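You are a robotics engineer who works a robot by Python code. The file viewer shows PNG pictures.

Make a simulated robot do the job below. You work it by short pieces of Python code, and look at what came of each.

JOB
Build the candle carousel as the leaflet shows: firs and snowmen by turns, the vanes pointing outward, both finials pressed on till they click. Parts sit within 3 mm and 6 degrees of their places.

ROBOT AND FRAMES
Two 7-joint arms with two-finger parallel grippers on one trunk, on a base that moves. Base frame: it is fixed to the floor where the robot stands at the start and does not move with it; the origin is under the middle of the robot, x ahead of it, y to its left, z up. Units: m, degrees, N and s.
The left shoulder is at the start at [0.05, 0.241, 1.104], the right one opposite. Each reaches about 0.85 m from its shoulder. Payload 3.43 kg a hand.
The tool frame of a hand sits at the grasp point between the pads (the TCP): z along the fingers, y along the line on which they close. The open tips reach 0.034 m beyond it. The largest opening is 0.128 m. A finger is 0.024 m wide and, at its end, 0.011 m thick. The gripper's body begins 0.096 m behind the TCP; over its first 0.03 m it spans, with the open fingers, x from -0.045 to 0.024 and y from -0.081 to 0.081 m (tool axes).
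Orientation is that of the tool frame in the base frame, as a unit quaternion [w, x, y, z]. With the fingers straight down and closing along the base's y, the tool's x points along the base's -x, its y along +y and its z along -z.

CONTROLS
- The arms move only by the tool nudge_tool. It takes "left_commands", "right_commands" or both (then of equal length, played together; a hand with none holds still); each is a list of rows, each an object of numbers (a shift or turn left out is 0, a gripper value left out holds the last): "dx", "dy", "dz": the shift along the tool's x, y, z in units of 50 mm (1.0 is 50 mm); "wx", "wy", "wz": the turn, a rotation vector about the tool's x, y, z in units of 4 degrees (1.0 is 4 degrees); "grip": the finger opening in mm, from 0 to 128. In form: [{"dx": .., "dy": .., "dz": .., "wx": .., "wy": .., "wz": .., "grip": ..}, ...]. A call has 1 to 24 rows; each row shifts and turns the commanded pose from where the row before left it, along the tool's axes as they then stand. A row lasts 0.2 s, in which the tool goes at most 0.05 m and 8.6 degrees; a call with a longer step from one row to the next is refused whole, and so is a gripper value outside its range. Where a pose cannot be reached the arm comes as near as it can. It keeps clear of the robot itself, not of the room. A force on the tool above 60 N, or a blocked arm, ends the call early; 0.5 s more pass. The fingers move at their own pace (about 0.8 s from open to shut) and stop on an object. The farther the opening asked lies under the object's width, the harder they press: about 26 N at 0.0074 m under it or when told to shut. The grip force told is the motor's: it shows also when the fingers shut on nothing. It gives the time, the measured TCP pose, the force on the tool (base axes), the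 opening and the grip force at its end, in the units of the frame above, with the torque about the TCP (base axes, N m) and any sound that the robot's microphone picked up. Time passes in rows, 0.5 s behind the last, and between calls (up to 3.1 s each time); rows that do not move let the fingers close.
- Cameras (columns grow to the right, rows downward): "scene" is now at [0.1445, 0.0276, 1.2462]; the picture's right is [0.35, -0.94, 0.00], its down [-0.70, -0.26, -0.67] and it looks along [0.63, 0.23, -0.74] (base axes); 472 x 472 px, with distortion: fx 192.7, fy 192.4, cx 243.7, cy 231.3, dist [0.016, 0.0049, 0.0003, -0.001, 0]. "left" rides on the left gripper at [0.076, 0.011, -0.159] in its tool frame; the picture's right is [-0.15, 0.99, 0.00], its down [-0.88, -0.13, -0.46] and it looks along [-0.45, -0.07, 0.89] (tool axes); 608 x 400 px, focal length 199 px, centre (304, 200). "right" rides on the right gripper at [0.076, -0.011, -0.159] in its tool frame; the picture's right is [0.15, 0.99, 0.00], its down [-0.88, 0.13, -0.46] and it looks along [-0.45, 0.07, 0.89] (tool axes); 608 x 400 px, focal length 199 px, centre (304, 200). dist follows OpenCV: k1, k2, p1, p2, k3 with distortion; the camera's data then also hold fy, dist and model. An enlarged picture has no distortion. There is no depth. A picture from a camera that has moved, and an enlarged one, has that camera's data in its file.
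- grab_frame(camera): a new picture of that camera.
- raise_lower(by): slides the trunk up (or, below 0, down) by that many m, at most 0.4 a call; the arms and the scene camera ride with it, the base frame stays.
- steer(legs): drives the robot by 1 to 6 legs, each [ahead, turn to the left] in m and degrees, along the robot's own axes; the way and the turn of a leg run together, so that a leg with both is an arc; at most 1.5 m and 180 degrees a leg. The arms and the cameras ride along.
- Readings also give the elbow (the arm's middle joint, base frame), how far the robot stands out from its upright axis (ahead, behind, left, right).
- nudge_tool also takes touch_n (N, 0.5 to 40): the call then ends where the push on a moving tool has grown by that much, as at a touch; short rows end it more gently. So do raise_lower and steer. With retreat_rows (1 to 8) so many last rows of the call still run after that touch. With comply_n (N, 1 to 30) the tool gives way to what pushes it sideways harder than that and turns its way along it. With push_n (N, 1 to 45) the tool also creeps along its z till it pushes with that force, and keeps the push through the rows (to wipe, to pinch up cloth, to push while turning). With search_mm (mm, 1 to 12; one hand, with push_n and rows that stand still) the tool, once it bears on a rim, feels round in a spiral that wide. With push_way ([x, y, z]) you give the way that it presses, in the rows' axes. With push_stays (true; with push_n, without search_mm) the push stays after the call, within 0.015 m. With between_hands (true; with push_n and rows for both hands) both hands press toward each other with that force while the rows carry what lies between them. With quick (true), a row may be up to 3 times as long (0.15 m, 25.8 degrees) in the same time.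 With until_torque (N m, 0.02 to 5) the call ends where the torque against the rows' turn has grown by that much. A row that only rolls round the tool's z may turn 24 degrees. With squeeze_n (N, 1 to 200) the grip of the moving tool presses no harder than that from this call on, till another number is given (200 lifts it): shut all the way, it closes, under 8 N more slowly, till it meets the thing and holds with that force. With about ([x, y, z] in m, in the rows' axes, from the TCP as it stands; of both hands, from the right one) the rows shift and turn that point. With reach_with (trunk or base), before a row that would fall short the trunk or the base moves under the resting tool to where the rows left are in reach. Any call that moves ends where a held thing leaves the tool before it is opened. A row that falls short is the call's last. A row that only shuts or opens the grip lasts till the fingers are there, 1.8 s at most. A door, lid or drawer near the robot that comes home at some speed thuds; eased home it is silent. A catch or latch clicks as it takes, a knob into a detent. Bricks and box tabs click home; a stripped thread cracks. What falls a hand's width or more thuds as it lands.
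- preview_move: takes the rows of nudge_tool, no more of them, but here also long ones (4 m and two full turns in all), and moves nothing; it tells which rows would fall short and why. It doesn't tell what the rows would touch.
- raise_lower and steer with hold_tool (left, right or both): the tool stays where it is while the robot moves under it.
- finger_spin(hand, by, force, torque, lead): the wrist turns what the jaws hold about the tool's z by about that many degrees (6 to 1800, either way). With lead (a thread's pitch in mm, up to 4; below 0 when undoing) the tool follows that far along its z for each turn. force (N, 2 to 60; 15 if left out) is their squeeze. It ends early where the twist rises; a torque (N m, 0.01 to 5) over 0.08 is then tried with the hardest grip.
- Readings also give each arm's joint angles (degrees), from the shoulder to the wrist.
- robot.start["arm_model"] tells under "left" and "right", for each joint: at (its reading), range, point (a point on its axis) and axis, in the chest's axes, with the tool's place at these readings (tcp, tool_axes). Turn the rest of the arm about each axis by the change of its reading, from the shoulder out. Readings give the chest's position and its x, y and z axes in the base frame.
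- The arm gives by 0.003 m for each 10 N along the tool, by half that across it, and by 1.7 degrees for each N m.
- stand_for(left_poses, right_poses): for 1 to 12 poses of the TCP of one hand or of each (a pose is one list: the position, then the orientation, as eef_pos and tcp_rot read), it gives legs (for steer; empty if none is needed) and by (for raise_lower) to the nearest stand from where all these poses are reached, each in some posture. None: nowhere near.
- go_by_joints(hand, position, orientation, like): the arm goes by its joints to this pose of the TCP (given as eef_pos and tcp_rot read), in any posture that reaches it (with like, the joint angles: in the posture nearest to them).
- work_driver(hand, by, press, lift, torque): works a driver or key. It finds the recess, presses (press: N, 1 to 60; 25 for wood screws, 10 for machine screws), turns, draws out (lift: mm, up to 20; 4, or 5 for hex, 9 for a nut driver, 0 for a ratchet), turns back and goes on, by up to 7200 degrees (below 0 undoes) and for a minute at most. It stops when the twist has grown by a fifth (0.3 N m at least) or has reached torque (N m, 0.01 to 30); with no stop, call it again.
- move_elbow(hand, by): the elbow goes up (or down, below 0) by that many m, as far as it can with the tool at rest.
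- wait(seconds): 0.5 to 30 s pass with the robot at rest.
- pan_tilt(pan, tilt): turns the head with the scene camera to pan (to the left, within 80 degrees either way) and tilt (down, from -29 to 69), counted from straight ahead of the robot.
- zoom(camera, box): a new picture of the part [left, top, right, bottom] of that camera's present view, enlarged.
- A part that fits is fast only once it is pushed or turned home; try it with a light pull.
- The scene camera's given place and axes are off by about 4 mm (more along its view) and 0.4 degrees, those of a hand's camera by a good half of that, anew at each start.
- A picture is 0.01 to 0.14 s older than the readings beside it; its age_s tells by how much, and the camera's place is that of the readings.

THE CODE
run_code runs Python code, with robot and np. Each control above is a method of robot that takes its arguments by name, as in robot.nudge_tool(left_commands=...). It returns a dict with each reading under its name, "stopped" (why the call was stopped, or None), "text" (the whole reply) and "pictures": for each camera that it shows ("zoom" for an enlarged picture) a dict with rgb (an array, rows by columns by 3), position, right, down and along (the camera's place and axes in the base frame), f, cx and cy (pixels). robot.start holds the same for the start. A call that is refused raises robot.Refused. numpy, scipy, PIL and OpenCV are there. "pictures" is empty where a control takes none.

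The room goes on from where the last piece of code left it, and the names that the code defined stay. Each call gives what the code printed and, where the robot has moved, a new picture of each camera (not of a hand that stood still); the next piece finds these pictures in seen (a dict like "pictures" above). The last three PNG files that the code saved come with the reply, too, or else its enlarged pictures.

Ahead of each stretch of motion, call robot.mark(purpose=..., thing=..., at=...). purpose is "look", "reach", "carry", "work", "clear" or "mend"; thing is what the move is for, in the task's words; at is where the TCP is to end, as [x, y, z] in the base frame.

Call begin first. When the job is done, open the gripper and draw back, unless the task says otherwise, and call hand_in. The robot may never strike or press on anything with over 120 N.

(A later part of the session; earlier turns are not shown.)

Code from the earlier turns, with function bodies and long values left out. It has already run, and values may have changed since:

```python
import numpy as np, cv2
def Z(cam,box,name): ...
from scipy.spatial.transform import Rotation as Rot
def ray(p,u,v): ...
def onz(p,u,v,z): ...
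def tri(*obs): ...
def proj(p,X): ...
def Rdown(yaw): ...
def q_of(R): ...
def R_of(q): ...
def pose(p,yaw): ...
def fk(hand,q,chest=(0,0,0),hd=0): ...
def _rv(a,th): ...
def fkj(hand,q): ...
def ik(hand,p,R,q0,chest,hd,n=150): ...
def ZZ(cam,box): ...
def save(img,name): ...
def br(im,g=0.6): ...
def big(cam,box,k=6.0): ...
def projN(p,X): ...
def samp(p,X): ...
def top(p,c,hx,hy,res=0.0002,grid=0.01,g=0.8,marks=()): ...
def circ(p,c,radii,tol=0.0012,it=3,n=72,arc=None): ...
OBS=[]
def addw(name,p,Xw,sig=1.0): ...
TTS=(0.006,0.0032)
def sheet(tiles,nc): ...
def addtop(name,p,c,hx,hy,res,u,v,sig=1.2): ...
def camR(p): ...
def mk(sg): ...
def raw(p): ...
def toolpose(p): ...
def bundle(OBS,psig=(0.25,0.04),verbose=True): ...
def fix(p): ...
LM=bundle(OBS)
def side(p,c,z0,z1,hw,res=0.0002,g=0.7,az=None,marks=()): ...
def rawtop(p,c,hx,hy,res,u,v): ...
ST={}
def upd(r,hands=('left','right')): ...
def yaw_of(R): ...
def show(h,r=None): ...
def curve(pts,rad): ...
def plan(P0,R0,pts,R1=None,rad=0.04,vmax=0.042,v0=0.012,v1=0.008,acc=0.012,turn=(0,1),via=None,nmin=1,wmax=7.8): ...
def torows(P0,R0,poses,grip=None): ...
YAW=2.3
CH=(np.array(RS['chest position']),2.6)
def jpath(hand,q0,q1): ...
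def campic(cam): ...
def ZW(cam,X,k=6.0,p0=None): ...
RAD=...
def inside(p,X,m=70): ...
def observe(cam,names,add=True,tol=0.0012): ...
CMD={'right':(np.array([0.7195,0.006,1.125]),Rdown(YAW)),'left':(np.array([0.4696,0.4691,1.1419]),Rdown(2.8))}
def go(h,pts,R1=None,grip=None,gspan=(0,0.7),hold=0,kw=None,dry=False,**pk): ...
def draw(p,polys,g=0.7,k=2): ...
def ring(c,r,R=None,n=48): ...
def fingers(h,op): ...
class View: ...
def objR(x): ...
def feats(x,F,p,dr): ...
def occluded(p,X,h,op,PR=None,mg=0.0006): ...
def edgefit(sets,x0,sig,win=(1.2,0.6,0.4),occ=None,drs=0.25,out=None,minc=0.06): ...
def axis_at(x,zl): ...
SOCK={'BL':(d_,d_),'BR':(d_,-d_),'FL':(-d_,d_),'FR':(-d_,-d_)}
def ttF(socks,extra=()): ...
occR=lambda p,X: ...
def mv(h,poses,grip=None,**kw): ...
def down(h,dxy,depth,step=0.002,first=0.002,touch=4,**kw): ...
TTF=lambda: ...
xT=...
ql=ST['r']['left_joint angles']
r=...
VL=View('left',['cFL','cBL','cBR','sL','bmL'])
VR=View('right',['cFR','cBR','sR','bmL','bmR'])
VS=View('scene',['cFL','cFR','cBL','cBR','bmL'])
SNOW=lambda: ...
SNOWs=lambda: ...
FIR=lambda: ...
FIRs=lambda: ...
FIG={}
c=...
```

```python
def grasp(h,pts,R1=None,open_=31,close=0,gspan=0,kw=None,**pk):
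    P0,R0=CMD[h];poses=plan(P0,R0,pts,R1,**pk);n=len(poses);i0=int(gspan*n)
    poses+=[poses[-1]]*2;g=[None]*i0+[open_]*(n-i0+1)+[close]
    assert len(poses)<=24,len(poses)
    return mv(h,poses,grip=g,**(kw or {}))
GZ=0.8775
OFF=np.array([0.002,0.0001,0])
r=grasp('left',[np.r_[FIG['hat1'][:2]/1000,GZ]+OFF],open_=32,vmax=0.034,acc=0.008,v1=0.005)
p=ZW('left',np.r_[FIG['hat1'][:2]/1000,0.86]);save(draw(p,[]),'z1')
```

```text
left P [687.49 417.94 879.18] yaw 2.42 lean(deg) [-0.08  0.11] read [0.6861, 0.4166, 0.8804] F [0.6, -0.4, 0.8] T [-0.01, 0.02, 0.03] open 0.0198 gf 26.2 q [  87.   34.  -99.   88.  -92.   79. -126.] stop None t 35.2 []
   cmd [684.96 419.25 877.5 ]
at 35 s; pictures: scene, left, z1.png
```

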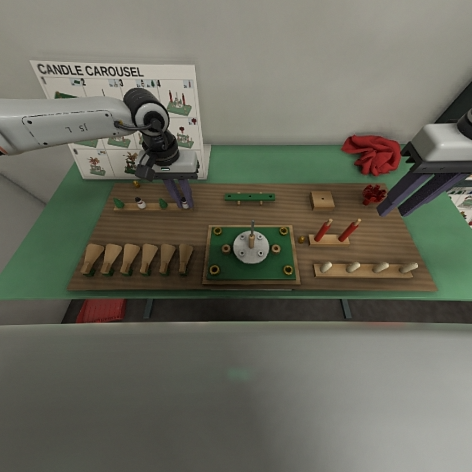

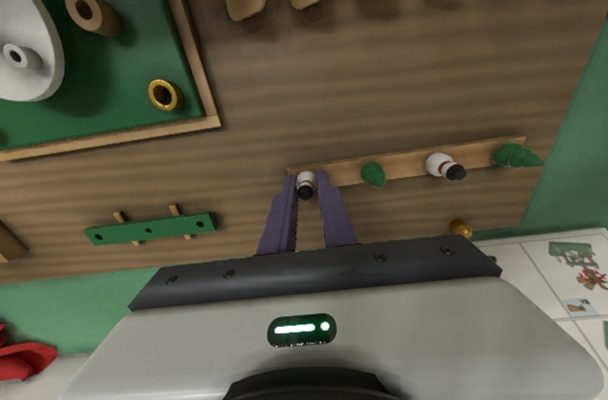

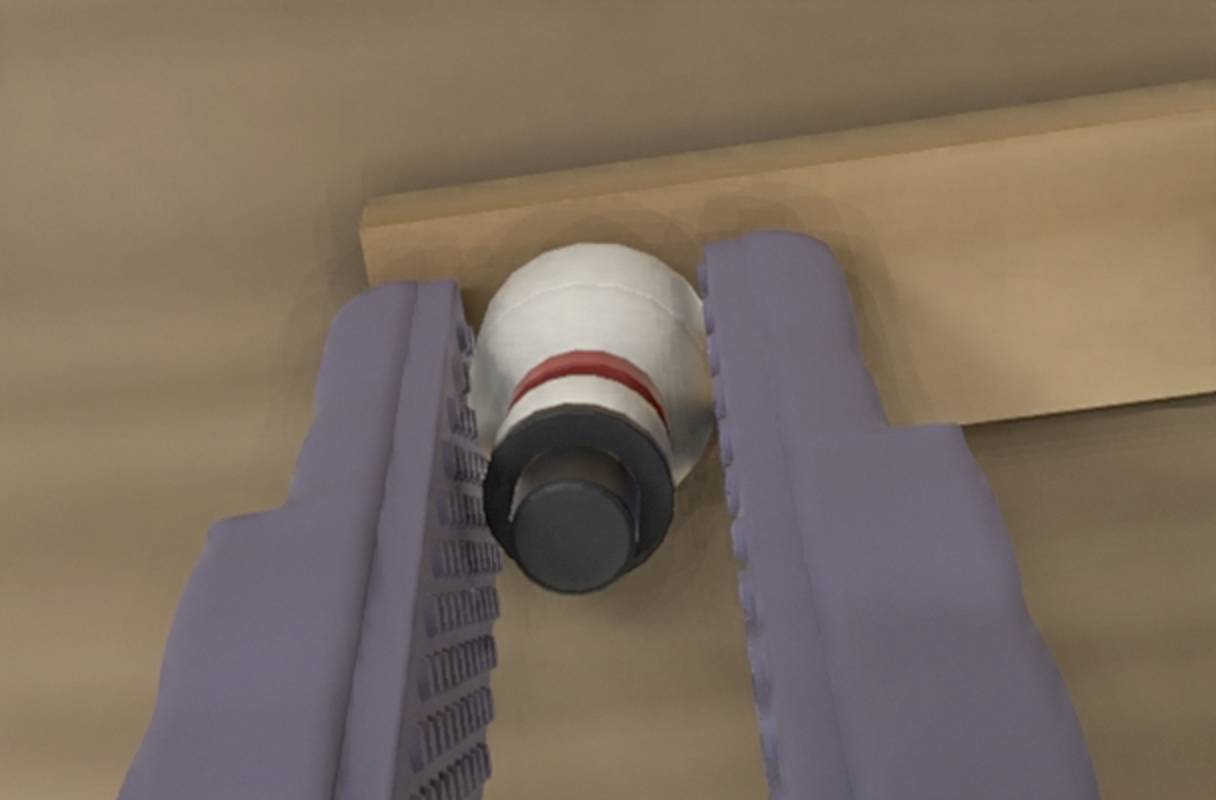

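```python
print(ST['r']['text'][:900])
VL=View('left',['cBL','sL','bmL','bmC','bmR']);VR=View('right',['cFR','cBR','sR','bmL','bmR']);VS=View('scene',['cFL','cFR','cBL','cBR','bmL'])
T=VL.tool();print(T[0]*1000,np.degrees(T[1].apply([0,0,1])[:2]))
c=np.r_[LM['hat1'][:2],0.86]
occL=lambda p,X: occluded(p,X,'left',ST['r']['left_opening'],PR=T)
x=edgefit([(VL.at(c),SNOW()),(VS.at(c),SNOW()),(VR.at(c),SNOWs())],[683,419.1,841,0,-2,0],[1.5,1.5,1,3,3,0.01],out='z1',occ=occL,win=(1.5,1,0.6,0.4))
```

```text
time_s: 35.2
left_eef_pos: [0.6861, 0.4166, 0.8804]
left_tcp_rot: [0.001, -0.02, 1.0, 0.002]
left_force: [0.6, -0.4, 0.8]
left_mean force: [-0.07, 0.35, -0.07]
left_torque: [-0.01, 0.02, 0.03]
left_opening: 0.0198
left_finger_force: 26.2
left_joint angles: [86.7, 34.3, -99.3, 88.2, -92.5, 78.9, -125.8]
left_elbow: [0.4881, 0.6349, 1.1721]
right_eef_pos: [0.5875, -0.0731, 1.0086]
right_tcp_rot: [0.001, -0.02, 1.0, 0.0]
right_force: [0.0, -0.1, 0.2]
right_mean force: [-0.11, 0.02, 0.08]
right_torque: [-0.01, -0.02, -0.01]
right_opening: 0.0337
right_finger_force: 0.1
right_joint angles: [99.6, 70.4, -90.7, 119.0, 96.8, -95.7, 49.2]
right_elbow: [0.3857, -0.2933, 1.2132]
left joints allow a turn about the tool's z of: [40.0, -300.0]
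trunk travel left (down, up): [-0.363, 0.038]
robot x, y, heading: [0.1913, 0.2192, 2.6]
stands out: [0.552, 0.28, 0.466, 0.589]
chest position: [0.1905, 0.224,
left resect [-1.69  0.28  0.28  0.02 -0.02 -0.  ] n 5 res px 1.23
right resect [ 0.17  0.12  0.81 -0.05 -0.01  0.05] n 5 res px 0.24
scene resect [ 0.08  0.09 -0.21 -0.02  0.   -0.  ] n 5 res px 0.2
[685.7387 418.1769 879.4294] [-0.0981  0.1018]
fit [683.   418.73 840.57   0.69  -3.78  -0.  ] +- [0.17 0.07 0.22 0.31 0.14 0.01] n [125, 97, 15] dr [-0.01  0.14  0.22 -0.03  0.14 -0.24  0.1   0.21 -0.06  0.11  0.03  0.
  0.    0.04]
at 35 s; pictures: z1.png
```

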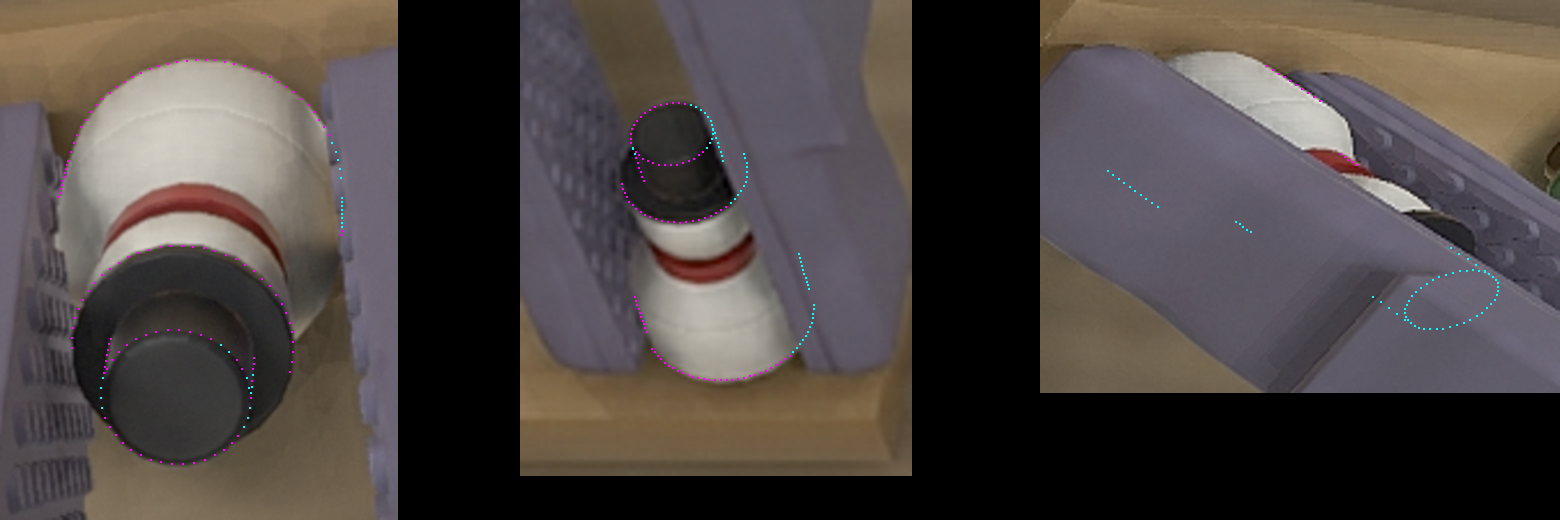

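```python
robot.mark(purpose='carry',thing='snowman',at=[0.566,0.242,0.922])
P,R=CMD['left']
r=go('left',[P+[0,0.002,0.075],(0.5655,0.2425,0.958),(0.5655,0.2425,0.938)],rad=[0.055,0.02],v0=0.005,acc=0.008,vmax=0.04,v1=0.004,hold=1)
VL=View('left',['cFL','cBL','sL','cFR']);VR=View('right',['cFR','cBR','sR']);VS=View('scene',['cFL','cFR','cBR','sR'])
T=VL.tool();print(T[0]*1000,np.degrees(T[1].apply([0,0,1])[:2]))
c=T[0]+[0,0,-0.03]
save(sheet([V.at(c,m=150)['rgb'] for V in(VL,VS,VR)],2),'z1')
```

```text
left P [564.52 241.19 938.  ] yaw 2.35 lean(deg) [-0.06  0.13] read [0.5651, 0.242, 0.9373] F [0.1, 0.0, -0.4] T [0.01, 0.01, -0.02] open 0.0197 gf 26.1 q [ 94.  14. -97. 105. -88.  83. -90.] stop None t 37.9 []
   cmd [565.5 242.5 938. ] cam-cmd [-0.98 -1.31 -0.  ] read-cmd [-0.4 -0.5 -0.7] rows 12
left resect [-0.09  0.32 -0.01  0.    0.06 -0.08] n 4 res px 0.14
right resect [ 0.33  0.13  0.6  -0.04  0.02  0.03] n 3 res px 0.23
scene resect [-0.03  0.03 -0.06 -0.01 -0.    0.01] n 4 res px 0.07
[564.4403 241.7059 937.9841] [-0.0621  0.1502]
at 38 s; pictures: scene, left, z1.png
```

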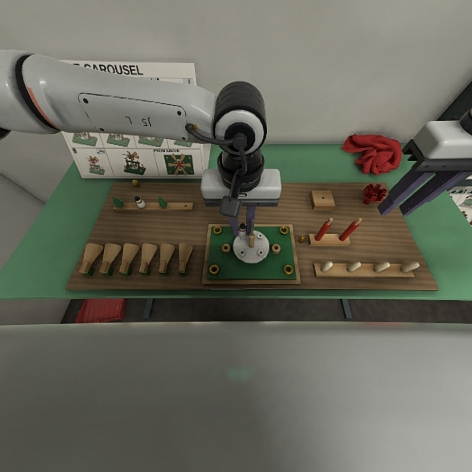

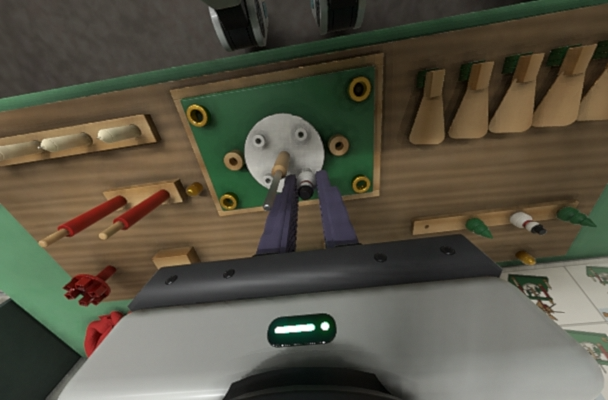

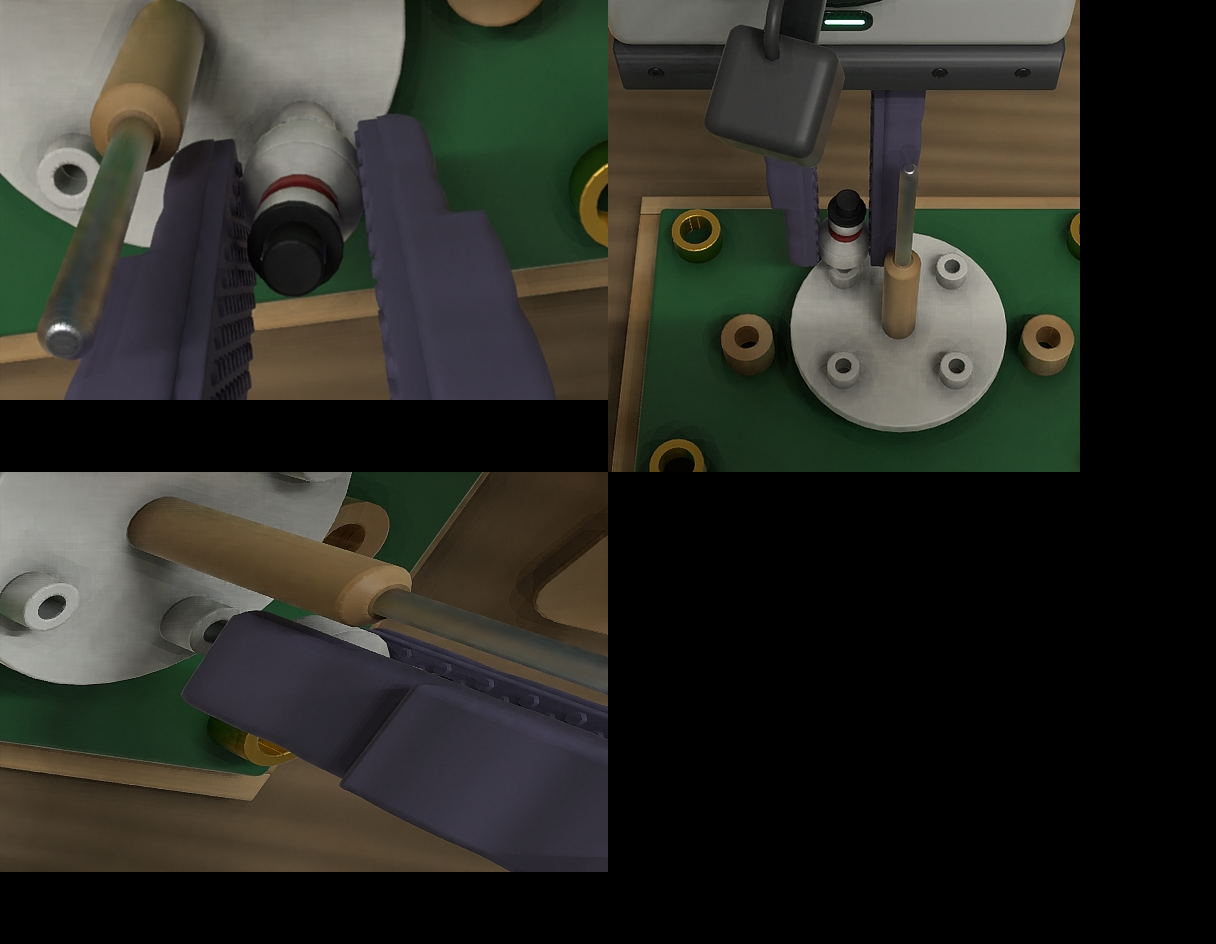

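```python
x=edgefit([(VL.at(c,m=150),SNOW()),(VS.at(c,m=150),SNOW()),(VR.at(c,m=150),[('cyl',6,13,10.5)])],[561.8,242,899.3,0.5,-3,0],[0.7,1.5,0.4,1,3,0.01],out='z1',occ=occL,win=(1.2,0.8,0.5,0.4))
print('peg tip',axis_at(x,-9),'peg root',axis_at(x,0))
def ttF(socks,extra=()): return [('ring',0,rr,SOCK[k]) for k in socks for rr in(6.43,3.2)]+list(extra)
ct=np.array([0.5415,0.2185,0.88]);RIM=('ring',-9.3,44.7)
xT=edgefit([(VL.at(ct,m=150,k=4),ttF(['FL','FR','BR'],[RIM])),(VS.at(ct),ttF(['FL','FR','BR'],[RIM])),(VR.at(ct),ttF(['FL','FR','BR'],[RIM]))],[541.5,218.5,884.6,0,0,2.3],[2,2,1,1,1,4],out='z2',occ=occL)
def sock(k): return xT[:3]+objR(xT).apply([*SOCK[k],0])
print(sock('BL'))
```

```text
fit [561.6  242.24 899.33   0.98  -3.68  -0.  ] +- [0.2  0.1  0.31 0.31 0.17 0.01] n [122, 113, 5] dr [ 0.14  0.02  0.29 -0.08  0.15 -0.    0.02  0.3  -0.14 -0.03 -0.11]
peg tip [561.4478 242.8185 890.3454] peg root [561.6018 242.2415 899.3256]
fit [541.72 218.42 884.37   0.03  -0.33   2.3 ] +- [0.02 0.02 0.03 0.05 0.05 0.04] n [512, 566, 580] dr [-0.   -0.03 -0.03 -0.03 -0.   -0.04  0.23 -0.02  0.03 -0.07  0.02 -0.12
  0.03  0.07  0.15  0.03  0.11  0.03  0.    0.03  0.01]
[563.3902 241.8942 884.4917]
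at 38 s; pictures: z1.png, z2.png
```

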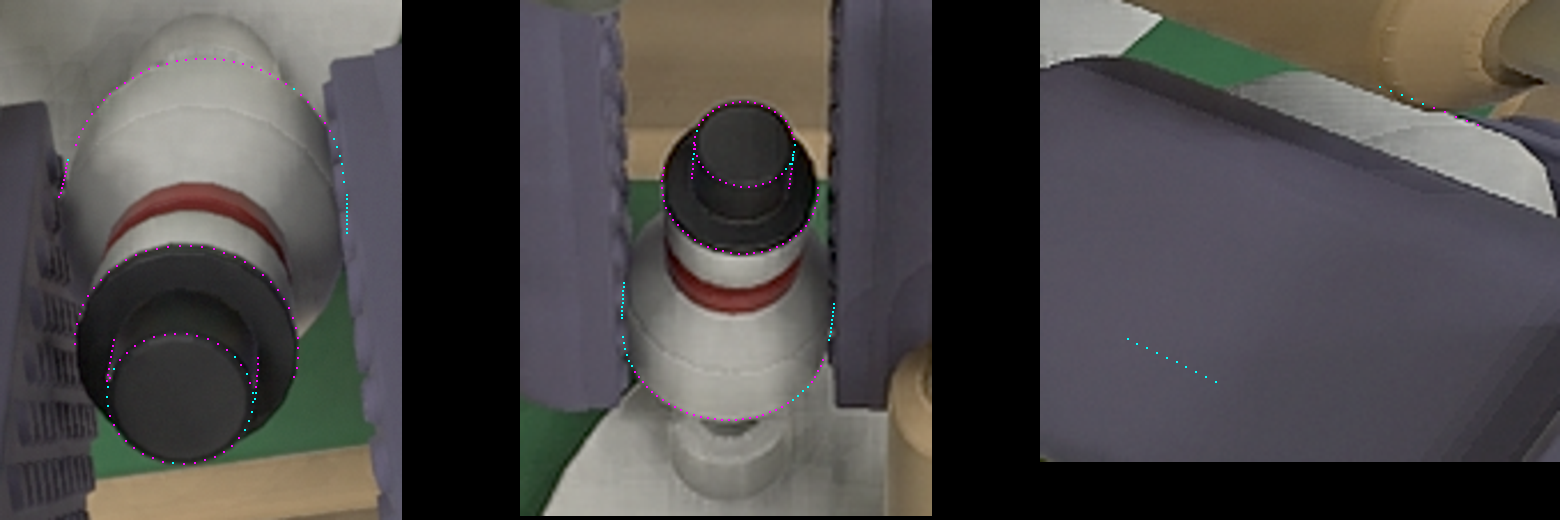

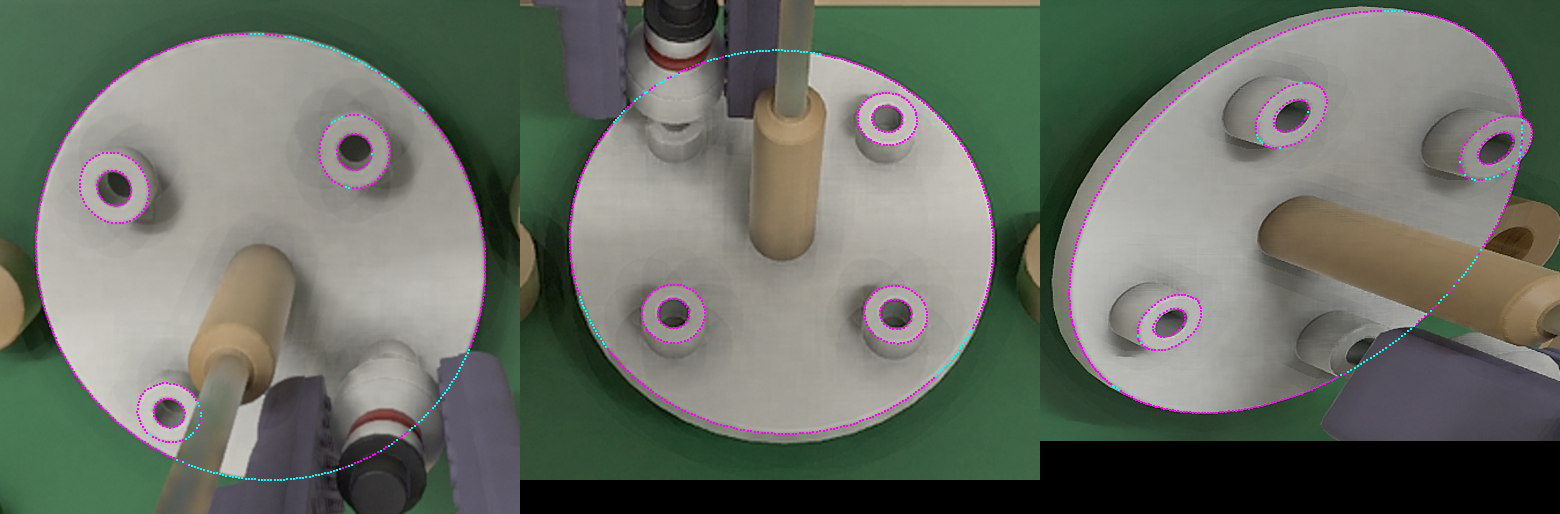

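```python
def align(h,x,ztip,target,T,dyaw=0,gain=1.0,tilt_to=(0,0)):
    """command pose that puts the held part's point (local z = ztip) at target (mm), axis upright"""
    P,R=CMD[h];tip=axis_at(x,ztip)/1000
    dR=Rot.from_euler('z',dyaw,degrees=True)*Rot.from_rotvec(np.radians([(x[4]-tilt_to[1])*gain,-(x[3]-tilt_to[0])*gain,0]))
    Tn=np.array(target)/1000+dR.apply(T[0]-tip)
    return (P+(Tn-T[0]),dR*R)
def steps(h,goal,n):
    P,R=CMD[h];rv=(goal[1]*R.inv()).as_rotvec()
    return [(P+(goal[0]-P)*t,Rot.from_rotvec(rv*t)*R) for t in np.linspace(0,1,n+1)[1:]]
g=align('left',x,-9,sock('BL')+[-0.05,0,3],T,gain=0.95)
r=mv('left',steps('left',g,2)+[g])
VL=View('left',['cFL','cBL','sL','cFR']);VS=View('scene',['cFL','cFR','cBR','sR'])
T=VL.tool();print(T[0]*1000,np.degrees(T[1].apply([0,0,1])[:2]));c=T[0]+[0,0,-0.03]
x=edgefit([(VL.at(c,m=150),SNOW()),(VS.at(c,m=150),SNOW())],[563.3,241.9,T[0][2]*1000-38.6,0,0,0],[0.7,1.5,0.3,0.7,2,0.01],out='z1',occ=occL,win=(1.2,0.8,0.5,0.4))
print('peg tip',axis_at(x,-9),sock('BL'))
```

```text
left P [566.18 244.32 935.51] yaw 2.34 lean(deg) [ 0.9 -3.5] read [0.5665, 0.245, 0.9352] F [-0.7, 0.5, -0.1] T [0.02, 0.02, 0.01] open 0.0197 gf 26.4 q [ 93.  18. -97. 108. -90.  80. -91.] stop None t 38.7 []
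   cmd [566.62 244.48 935.17]
left resect [-0.15  0.34 -0.32  0.    0.06 -0.03] n 4 res px 0.16
scene resect [-0.01  0.06 -0.08 -0.01 -0.01  0.01] n 4 res px 0.08
[566.035  244.8455 935.185 ] [ 0.9025 -3.4573]
fit [563.62 242.98 896.66   0.25  -0.06   0.  ] +- [0.21 0.09 0.25 0.29 0.16 0.01] n [125, 119] dr [ 0.05  0.01  0.27 -0.18  0.13 -0.    0.03  0.32 -0.15  0.04]
peg tip [563.5783 242.9888 887.6574] [563.3902 241.8942 884.4917]
at 39 s; pictures: scene, left, z1.png
```

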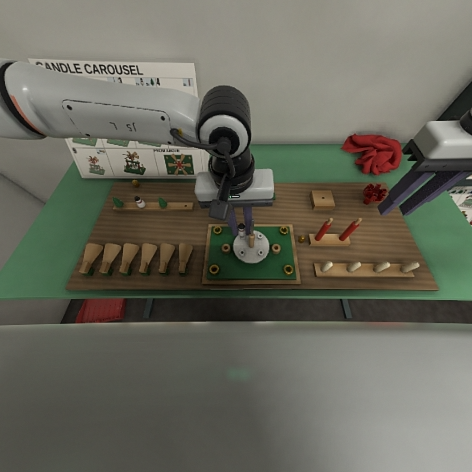

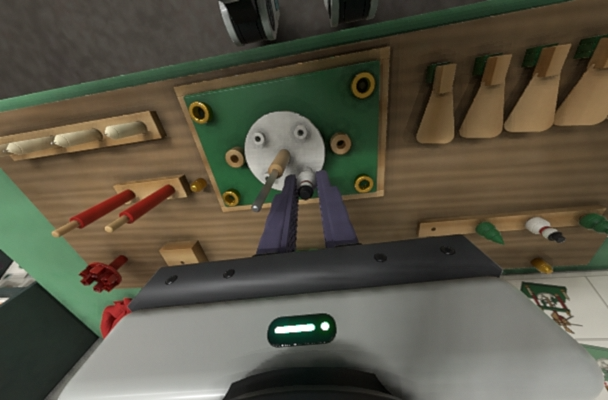

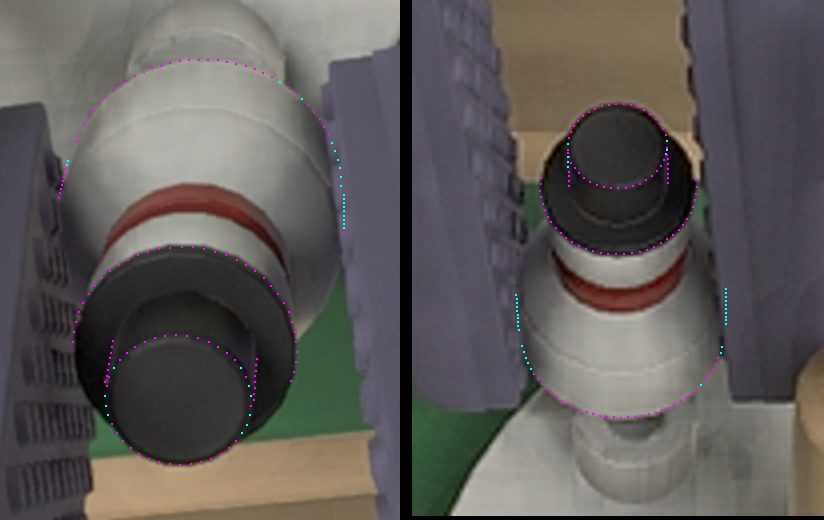

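```python
z0=CMD['left'][0][2]
r=down('left',(-0.0002,-0.001),0.0145,step=0.0015,first=0.0007,touch=3)
print('sank',(z0-CMD['left'][0][2])*1000)
VL=View('left',['cFL','cBL','sL','cFR']);VS=View('scene',['cFL','cFR','cBR','sR'])
T=VL.tool();print(T[0]*1000);c=T[0]+[0,0,-0.03]
x=edgefit([(VL.at(c,m=150),SNOW()),(VS.at(c,m=150),SNOW())],[563.3,241.9,T[0][2]*1000-38.6,0,0,0],[0.7,1.5,0.5,1,2,0.01],out='z1',occ=occL,win=(1.2,0.8,0.5,0.4))
```

```text
left P [568.25 243.56 928.85] yaw 2.37 lean(deg) [ 0.96 -3.35] read [0.5655, 0.243, 0.929] F [0.8, 0.9, 0.4] T [-0.01, -0.03, -0.02] open 0.02 gf 26.1 q [ 92.  17. -97. 107. -90.  80. -91.] stop stopped in row 7 (left hand): the force on the tool changed by as much as was asked; the commanded pose now lies on the row's line, as far along as the tool got t 40.6 []
   cmd [566.87 243.28 928.93]
sank 6.24244121344375
left resect [-1.6  -0.63  0.53  0.04 -0.03 -0.06] n 4 res px 0.14
scene resect [-0.01 -0.02 -0.12 -0.01 -0.   -0.  ] n 4 res px 0.12
[566.519  242.8451 929.3222]
fit [564.   240.96 891.02   0.3    0.67  -0.  ] +- [0.23 0.1  0.34 0.31 0.16 0.01] n [124, 125] dr [ 0.09  0.    0.25 -0.21  0.14  0.    0.03  0.3  -0.11  0.22]
at 41 s; pictures: scene, left, z1.png
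```

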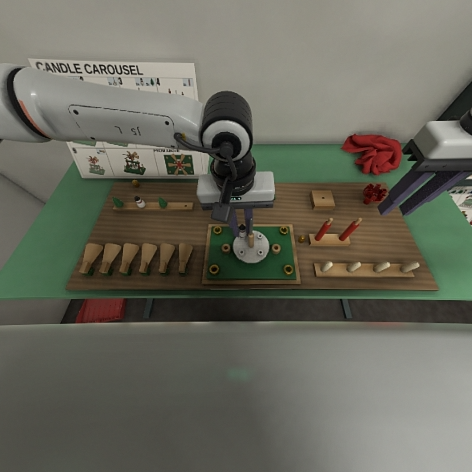

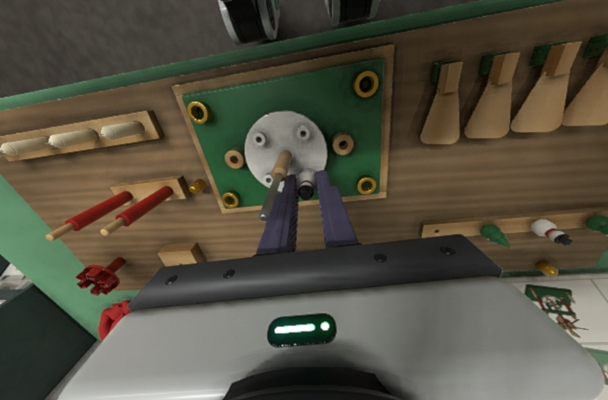

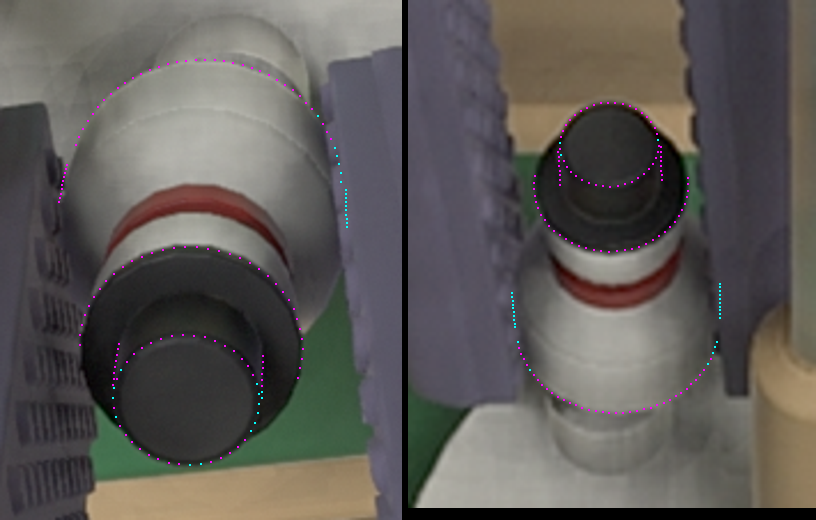

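```python
VR=View('right',['cFR','cBR','sR'])
xT=edgefit([(VL.at(ct,m=150,k=4),ttF(['FL','FR','BR'],[RIM])),(VS.at(ct),ttF(['FL','FR','BR'],[RIM])),(VR.at(ct),ttF(['FL','FR','BR'],[RIM]))],[541.5,218.5,884.4,0,0,4],[2,2,1,2,2,8],out='z2',occ=occL,win=(2,1.5,1,0.6,0.4))
print(sock('BL'),axis_at(x,-9))
print(ST['r']['text'])
```

```text
right resect [ 0.28  0.11  0.62 -0.04  0.02  0.03] n 3 res px 0.22
fit [542.1  219.1  884.44   1.55   1.19   1.28] +- [0.02 0.02 0.03 0.05 0.05 0.04] n [450, 552, 564] dr [-0.01 -0.02 -0.05 -0.03 -0.07 -0.04  0.17 -0.01  0.02 -0.05  0.02 -0.07
  0.02  0.07  0.11  0.03  0.13  0.   -0.03 -0.06 -0.01]
[564.1657 242.1782 883.3611] [563.9524 240.8555 882.0213]
time_s: 40.6
left_eef_pos: [0.5655, 0.243, 0.929]
left_tcp_rot: [0.008, -0.02, 0.999, -0.03]
left_force: [0.8, 0.9, 0.4]
left_torque: [-0.01, -0.03, -0.02]
left_opening: 0.02
left_finger_force: 26.1
left_joint angles: [92.5, 17.4, -97.1, 107.2, -90.3, 79.7, -90.6]
left_elbow: [0.5272, 0.5517, 1.2009]
right_eef_pos: [0.5874, -0.0731, 1.0085]
right_tcp_rot: [0.001, -0.02, 1.0, 0.0]
right_force: [0.3, 0.8, -0.2]
right_torque: [-0.02, 0.0, -0.03]
right_opening: 0.0337
right_finger_force: 0.0
right_joint angles: [100.0, 70.3, -90.3, 118.8, 97.3, -96.2, 49.2]
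right_elbow: [0.384, -0.2954, 1.2098]
left joints allow a turn about the tool's z of: [80.0, -260.0]
trunk travel left (down, up): [-0.36, 0.041]
robot x, y, heading: [0.1913, 0.2192, 2.6]
stands out: [0.43, 0.28, 0.369, 0.589]
chest position: [0.19, 0.2221, 1.1882]
chest axes: [[0.9989, 0.0459, 0.0001], [-0.0459, 0.9989, 0.0], [-0.0001, 0.0, 1.0]]
head pan, tilt: [-0.1, 60.0]
stopped in row 7 (left hand): the force on the tool changed by as much as was asked; the commanded pose now lies on the row's line, as far along as the tool got
at 41 s; pictures: z2.png
```

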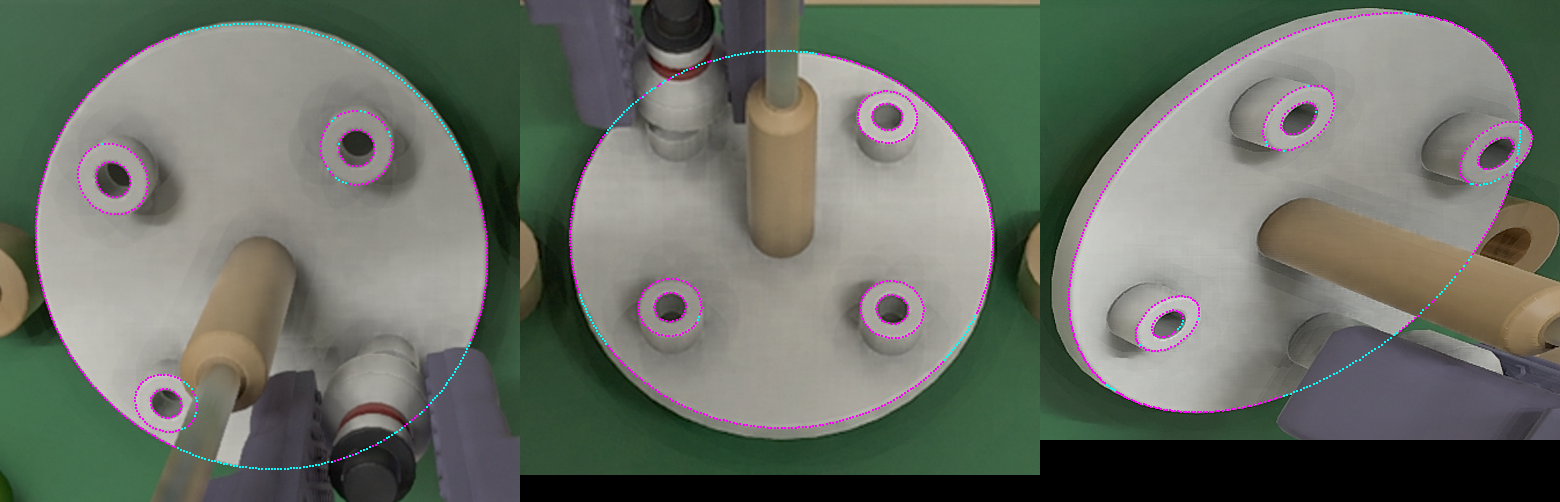

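```python
robot.mark(purpose='mend',thing='snowman',at=[0.566,0.244,0.922])
P,R=CMD['left'];g=(P+[0.0,0.0007,0.0008],R)
r=mv('left',[g,g])
def measure_fig(F,dz,socks,x0,right=True,out='z1'):
    global VL,VS,VR,T,xT,x
    VL=View('left',['cFL','cBL','sL','cFR']);VS=View('scene',['cFL','cFR','cBR','sR'])
    T=VL.tool();print('tool',T[0]*1000,'-cmd',(T[0]-CMD['left'][0])*1000);c=T[0]+[0,0,-0.03]
    x=edgefit([(VL.at(c,m=150),F()),(VS.at(c,m=150),F())],[x0[0],x0[1],T[0][2]*1000-dz,x0[2],x0[3],0],[0.7,1.5,0.3,0.7,2,0.01],out=out,occ=occL,win=(1.5,1,0.6,0.4))
    sets=[(VL.at(ct,m=150,k=4),ttF(socks,[RIM])),(VS.at(ct),ttF(socks,[RIM]))]
    if right: VR=View('right',['cFR','cBR','sR']);sets.append((VR.at(ct),ttF(socks,[RIM])))
    xT=edgefit(sets,xT,[2,2,0.5,2,2,8],out='z2',occ=occL,win=(2,1.5,1,0.6,0.4))
measure_fig(SNOW,38.5,['FL','FR','BR'],(564,242,0.3,0.5),right=False)
print(sock('BL'),axis_at(x,-9))
```

```text
left P [567.27 244.44 928.32] yaw 2.38 lean(deg) [ 0.86 -3.41] read [0.5669, 0.2448, 0.9293] F [0.0, -1.0, -0.4] T [0.01, -0.01, 0.01] open 0.02 gf 26.3 q [ 93.  18. -97. 107. -90.  80. -91.] stop None t 41.1 []
   cmd [566.42 244.18 929.73]
left resect [-0.78 -0.41  1.78  0.   -0.01 -0.03] n 4 res px 0.28
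scene resect [-0.01  0.02 -0.1  -0.01 -0.    0.01] n 4 res px 0.08
tool [566.4785 244.013  930.0985] -cmd [ 0.0614 -0.1677  0.3731]
fit [564.07 242.07 891.72   0.24   0.75  -0.  ] +- [0.21 0.1  0.25 0.3  0.17 0.01] n [124, 124] dr [ 0.07  0.01  0.26 -0.14  0.14 -0.02  0.05  0.29 -0.17  0.22]
fit [542.02 219.22 884.66   1.66   1.42   1.35] +- [0.04 0.03 0.12 0.1  0.11 0.05] n [449, 565] dr [-0.03 -0.03 -0.04 -0.05  0.05 -0.04  0.1  -0.02  0.03 -0.02  0.03 -0.1
  0.01  0.07]
[564.0538 242.3188 883.4473] [564.0299 241.9554 882.7197]
at 41 s; pictures: scene, z1.png, z2.png
```

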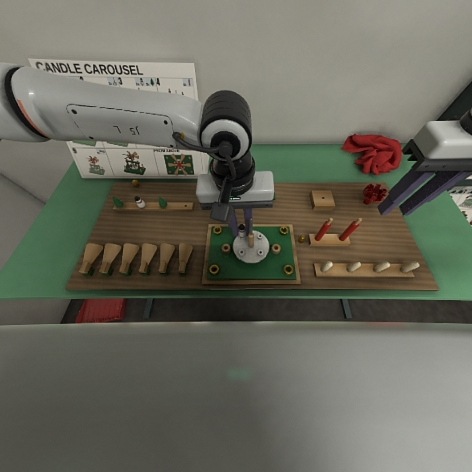

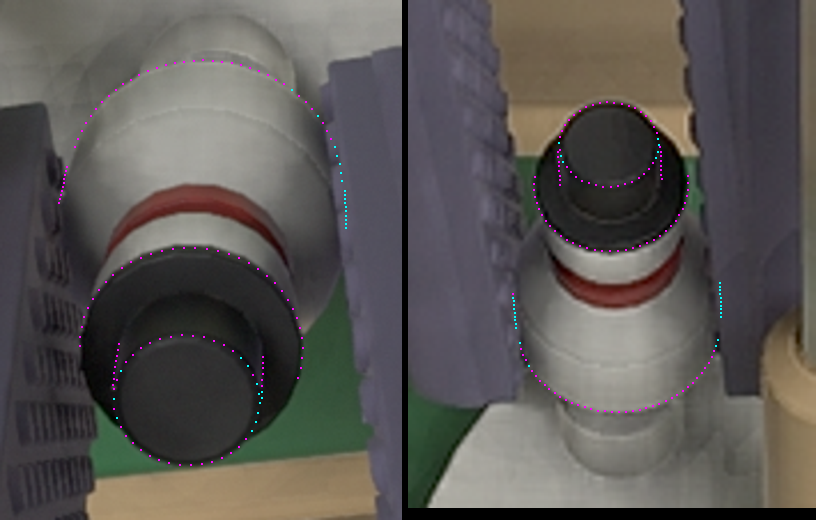

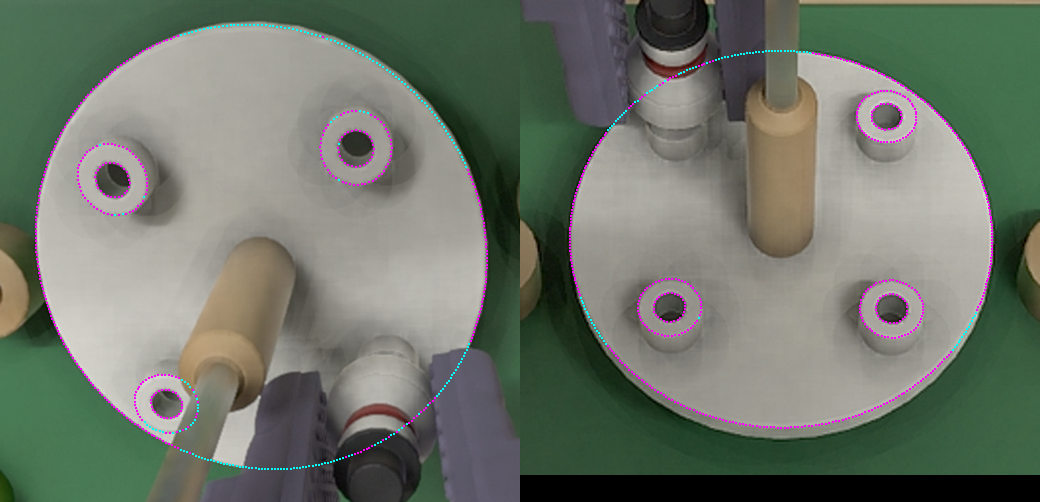

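```python
robot.mark(purpose='carry',thing='snowman',at=[0.566,0.244,0.922])
z0=CMD['left'][0][2]
r=down('left',(0,0.0002),0.0105,step=0.0012,first=0.0012,touch=3)
print('sank',(z0-CMD['left'][0][2])*1000)
measure_fig(SNOW,38.5,['FL','FR','BR'],(564,242.2,0.3,0.7),right=False)
print(sock('BL'),axis_at(x,0))
```

```text
left P [566.82 244.24 921.16] yaw 2.34 lean(deg) [ 0.88 -3.42] read [0.5661, 0.2447, 0.9205] F [-0.4, 0.5, 0.8] T [-0.02, 0.02, -0.02] open 0.02 gf 26.4 q [ 92.  18. -98. 107. -91.  79. -90.] stop stopped in row 9 (left hand): the force on the tool changed by as much as was asked; the commanded pose now lies on the row's line, as far along as the tool got t 43.6 []
   cmd [566.46 244.47 920.83]
sank 8.894190039241302
left resect [-0.89  0.32  0.31  0.03  0.05 -0.06] n 4 res px 0.13
scene resect [-0.03  0.03 -0.08 -0.01 -0.    0.01] n 4 res px 0.08
tool [565.8748 244.7087 921.4278] -cmd [-0.5424  0.3281  0.5965]
fit [563.57 242.73 882.96   0.19   0.97   0.  ] +- [0.2  0.08 0.26 0.27 0.14 0.01] n [123, 120] dr [ 0.05 -0.01  0.28 -0.07  0.14 -0.    0.02  0.3  -0.06 -0.04]
fit [541.98 219.35 884.67   1.57   1.62   1.44] +- [0.04 0.03 0.12 0.1  0.11 0.05] n [436, 557] dr [-0.03 -0.02 -0.05 -0.04  0.03 -0.03  0.1  -0.02  0.02 -0.03  0.01 -0.07
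  0.01  0.08]
[563.981  242.4895 883.4109] [563.569  242.7324 882.955 ]
at 44 s; pictures: scene, left, z1.png, z2.png
```

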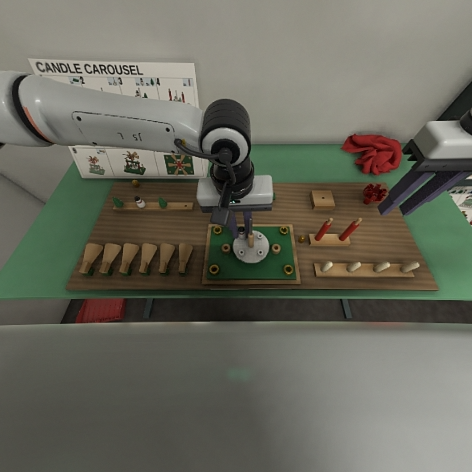

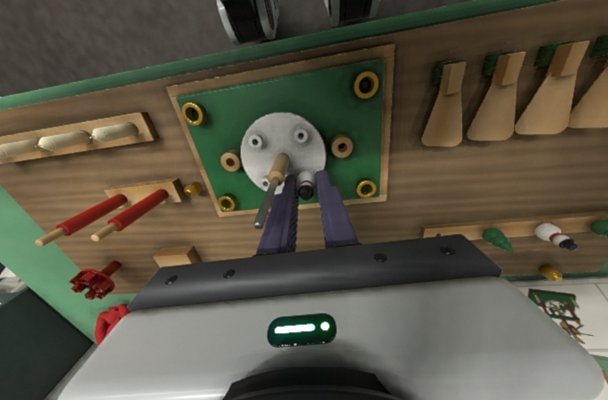

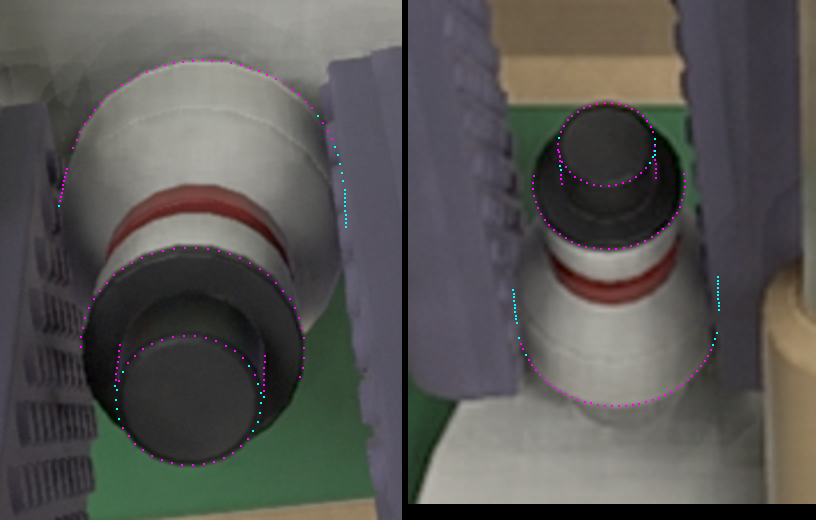

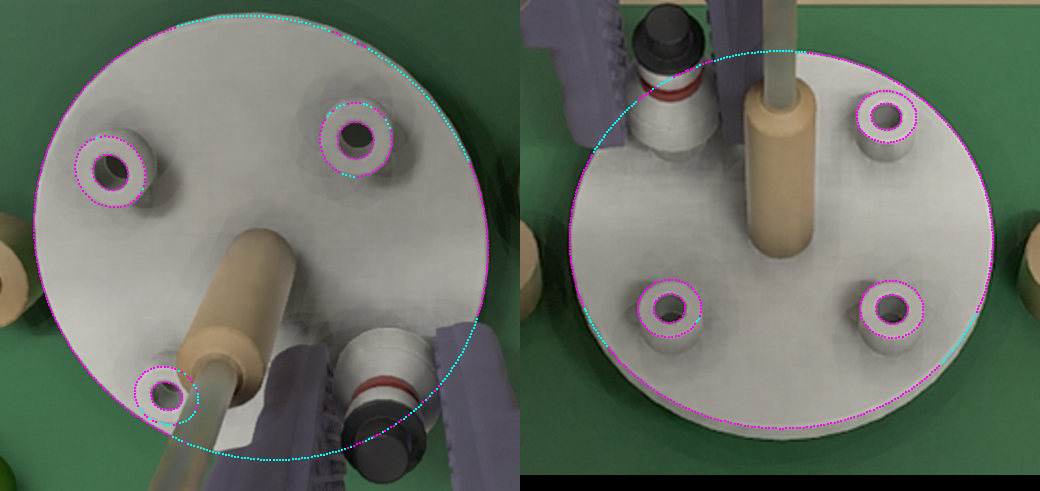

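```python
def release_and_go(h,open_,up,pts,R1,open2=None,mark=None,**pk):
    P,R=CMD[h]
    poses=[(P,R)]+plan(P,R,[P+[0,0,up]]+list(pts),R1,**pk);n=len(poses);assert n<=24,n
    g=[open_]*n
    if open2 is not None: g[n//2:]=[open2]*(n-n//2)
    return mv(h,poses,grip=g)
def clear_then(h,thing,open_,up,nxt,pts,R1,open2=None,upfirst=0.04,**pk):
    """let go, rise, and flow on to the next grasp"""
    P,R=CMD[h];robot.mark(purpose='clear',thing=thing,at=[float(v) for v in P+[0,0,up]])
    mv(h,[(P,R)],grip=open_)
    robot.mark(purpose='reach',thing=nxt,at=[float(v) for v in pts[-1]])
    poses=plan(P,R,[P+[0,0,up]]+list(pts),R1,**pk);poses+=[poses[-1]];n=len(poses);assert n<=24,n
    g=[open_]*n
    if open2 is not None: g[n//2:]=[open2]*(n-n//2)
    return mv(h,poses,grip=g)
tg=np.r_[FIG['fir1'][:2]/1000,GZ]+[-0.002,-0.0001,0]
r=clear_then('left','snowman',28,0.072,'fir',[tg+[0,0,0.075],tg+[0,0,0.012]],Rdown(YAW),open2=33,rad=[0.028,0.04],turn=(0.2,0.7),v0=0.008,acc=0.008,v1=0.005)
def rel_in_tool(h,F,x0,sig=(1.5,1.5,0.05,0.3,0.3,0.01),out='z3'):
    """part's pose from the hand's own camera alone, against the tool of the same picture"""
    V=View(h);Tt=V.tool();c=np.array(x0[:3])/1000+[0,0,0.02]
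    xx=edgefit([(V.at(c,m=150),F())],x0,sig,out=out,occ=lambda p,X:occluded(p,X,h,ST['r'][h+'_opening'],PR=Tt),win=(2,1.2,0.6,0.4))
    print('part - tool',xx[:3]-Tt[0]*1000);return xx,Tt
VL=View('left',['cBL','bmL','bmC','hat2']);T=VL.tool();print('tool',T[0]*1000,'-cmd',(T[0]-CMD['left'][0])*1000,'fir',FIG['fir1'][:3])
x=edgefit([(VL.at(tg,m=150),FIR())],FIG['fir1'],[1.5,1.5,0.05,0.3,0.3,0.01],out='z1',occ=occL)
```

```text
left P [566.72 244.23 921.16] yaw 2.33 lean(deg) [ 0.88 -3.42] read [0.5661, 0.2447, 0.9205] F [-0.1, 0.0, 0.7] T [-0.01, -0.02, 0.02] open 0.0279 gf 0.1 q [ 92.  18. -98. 107. -91.  79. -90.] stop None t 44.1 []
   cmd [566.42 244.38 920.83]
left P [677.41 484.1  887.95] yaw 2.31 lean(deg) [-0.03  0.08] read [0.6785, 0.4845, 0.8894] F [0.1, 0.1, 0.1] T [0.01, 0.0, -0.02] open 0.0326 gf 0.1 q [  88.   44.  -98.   92.  -92.   80. -133.] stop None t 47.1 []
   cmd [678.19 483.82 889.5 ]
left resect [-0.42 -0.06  0.53 -0.25 -0.05 -0.05] n 4 res px 1.29
tool [677.6567 483.8262 888.82  ] -cmd [-0.5353  0.0047 -0.68  ] fir [680.192  483.9215 841.4766]
fit [680.03 484.08 841.48  -0.21  -0.23  -0.  ] +- [0.15 0.08 0.05 0.27 0.2  0.01] n [113] dr [-0.29  0.    0.25 -0.29]
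at 47 s; pictures: scene, left, z1.png
```

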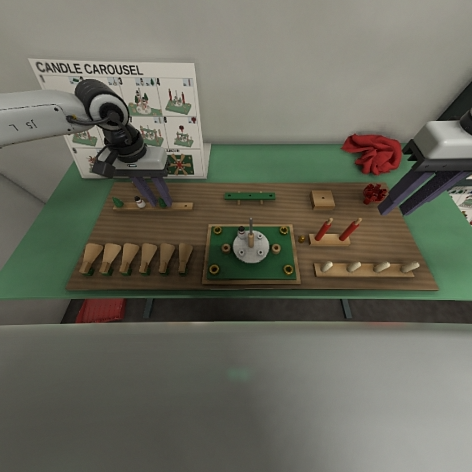

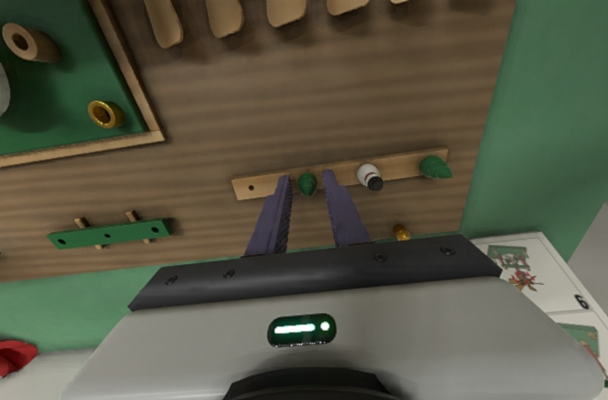

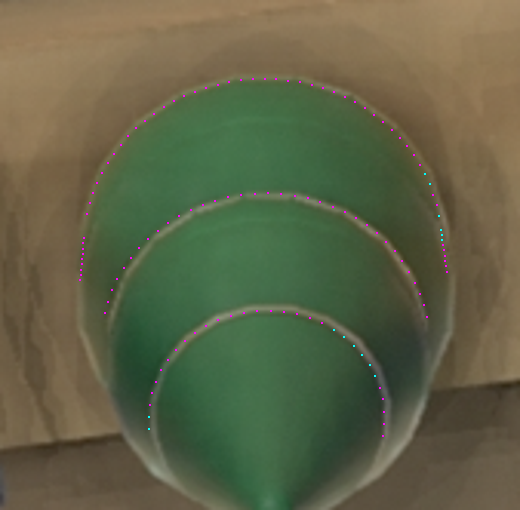

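```python
def sink_close(h,d,n=2,close=0,**kw):
    P,R=CMD[h];ps=[(P+np.array(d)*t,R) for t in ([0.65,1] if n==2 else np.linspace(0,1,n+1)[1:])];ps+=[ps[-1]]*2
    return mv(h,ps,grip=[None]*(len(ps)-1)+[close],**kw)
r=sink_close('left',(0.0002,0.00015,-0.011))
VL=View('left',['cBL','bmL','bmC','hat2']);T=VL.tool();print('tool',T[0]*1000,'-cmd',(T[0]-CMD['left'][0])*1000)
xg=edgefit([(VL.at(tg,m=150),FIR())],x,[0.5,1.5,0.05,0.5,3,0.01],out='z1',occ=occL,win=(1.5,1,0.6,0.4))
def inhand(x,T): return T[1].inv().apply(x[:3]-T[0]*1000),T[1].inv()*objR(x)
def outhand(ih,T):
    c=T[0]*1000+T[1].apply(ih[0]);R=T[1]*ih[1];z=R.apply([0,0,1]);ex=R.apply([1,0,0])
    return np.r_[c,np.degrees(z[:2]),np.degrees(np.arctan2(ex[1],ex[0]))]
IH=inhand(xg,T);print(IH[0])
```

```text
left P [678.17 483.36 878.82] yaw 2.34 lean(deg) [0.1  0.05] read [0.6783, 0.4834, 0.8786] F [-0.5, 0.2, 0.4] T [-0.02, 0.01, -0.02] open 0.0208 gf 25.7 q [  87.   44.  -99.   92.  -93.   79. -132.] stop None t 48.5 []
   cmd [678.39 483.97 878.5 ]
left resect [-1.34  0.26 -0.32 -0.23 -0.09  0.01] n 4 res px 0.81
tool [677.4231 483.263  878.8183] -cmd [-0.9689 -0.7086  0.3183]
fit [680.29 483.25 841.48  -0.51  -1.06   0.  ] +- [0.17 0.07 0.05 0.37 0.19 0.01] n [115] dr [-0.24  0.15  0.18 -0.18]
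[-2.6653 -0.0877 37.358 ]
at 49 s; pictures: scene, left, z1.png
```

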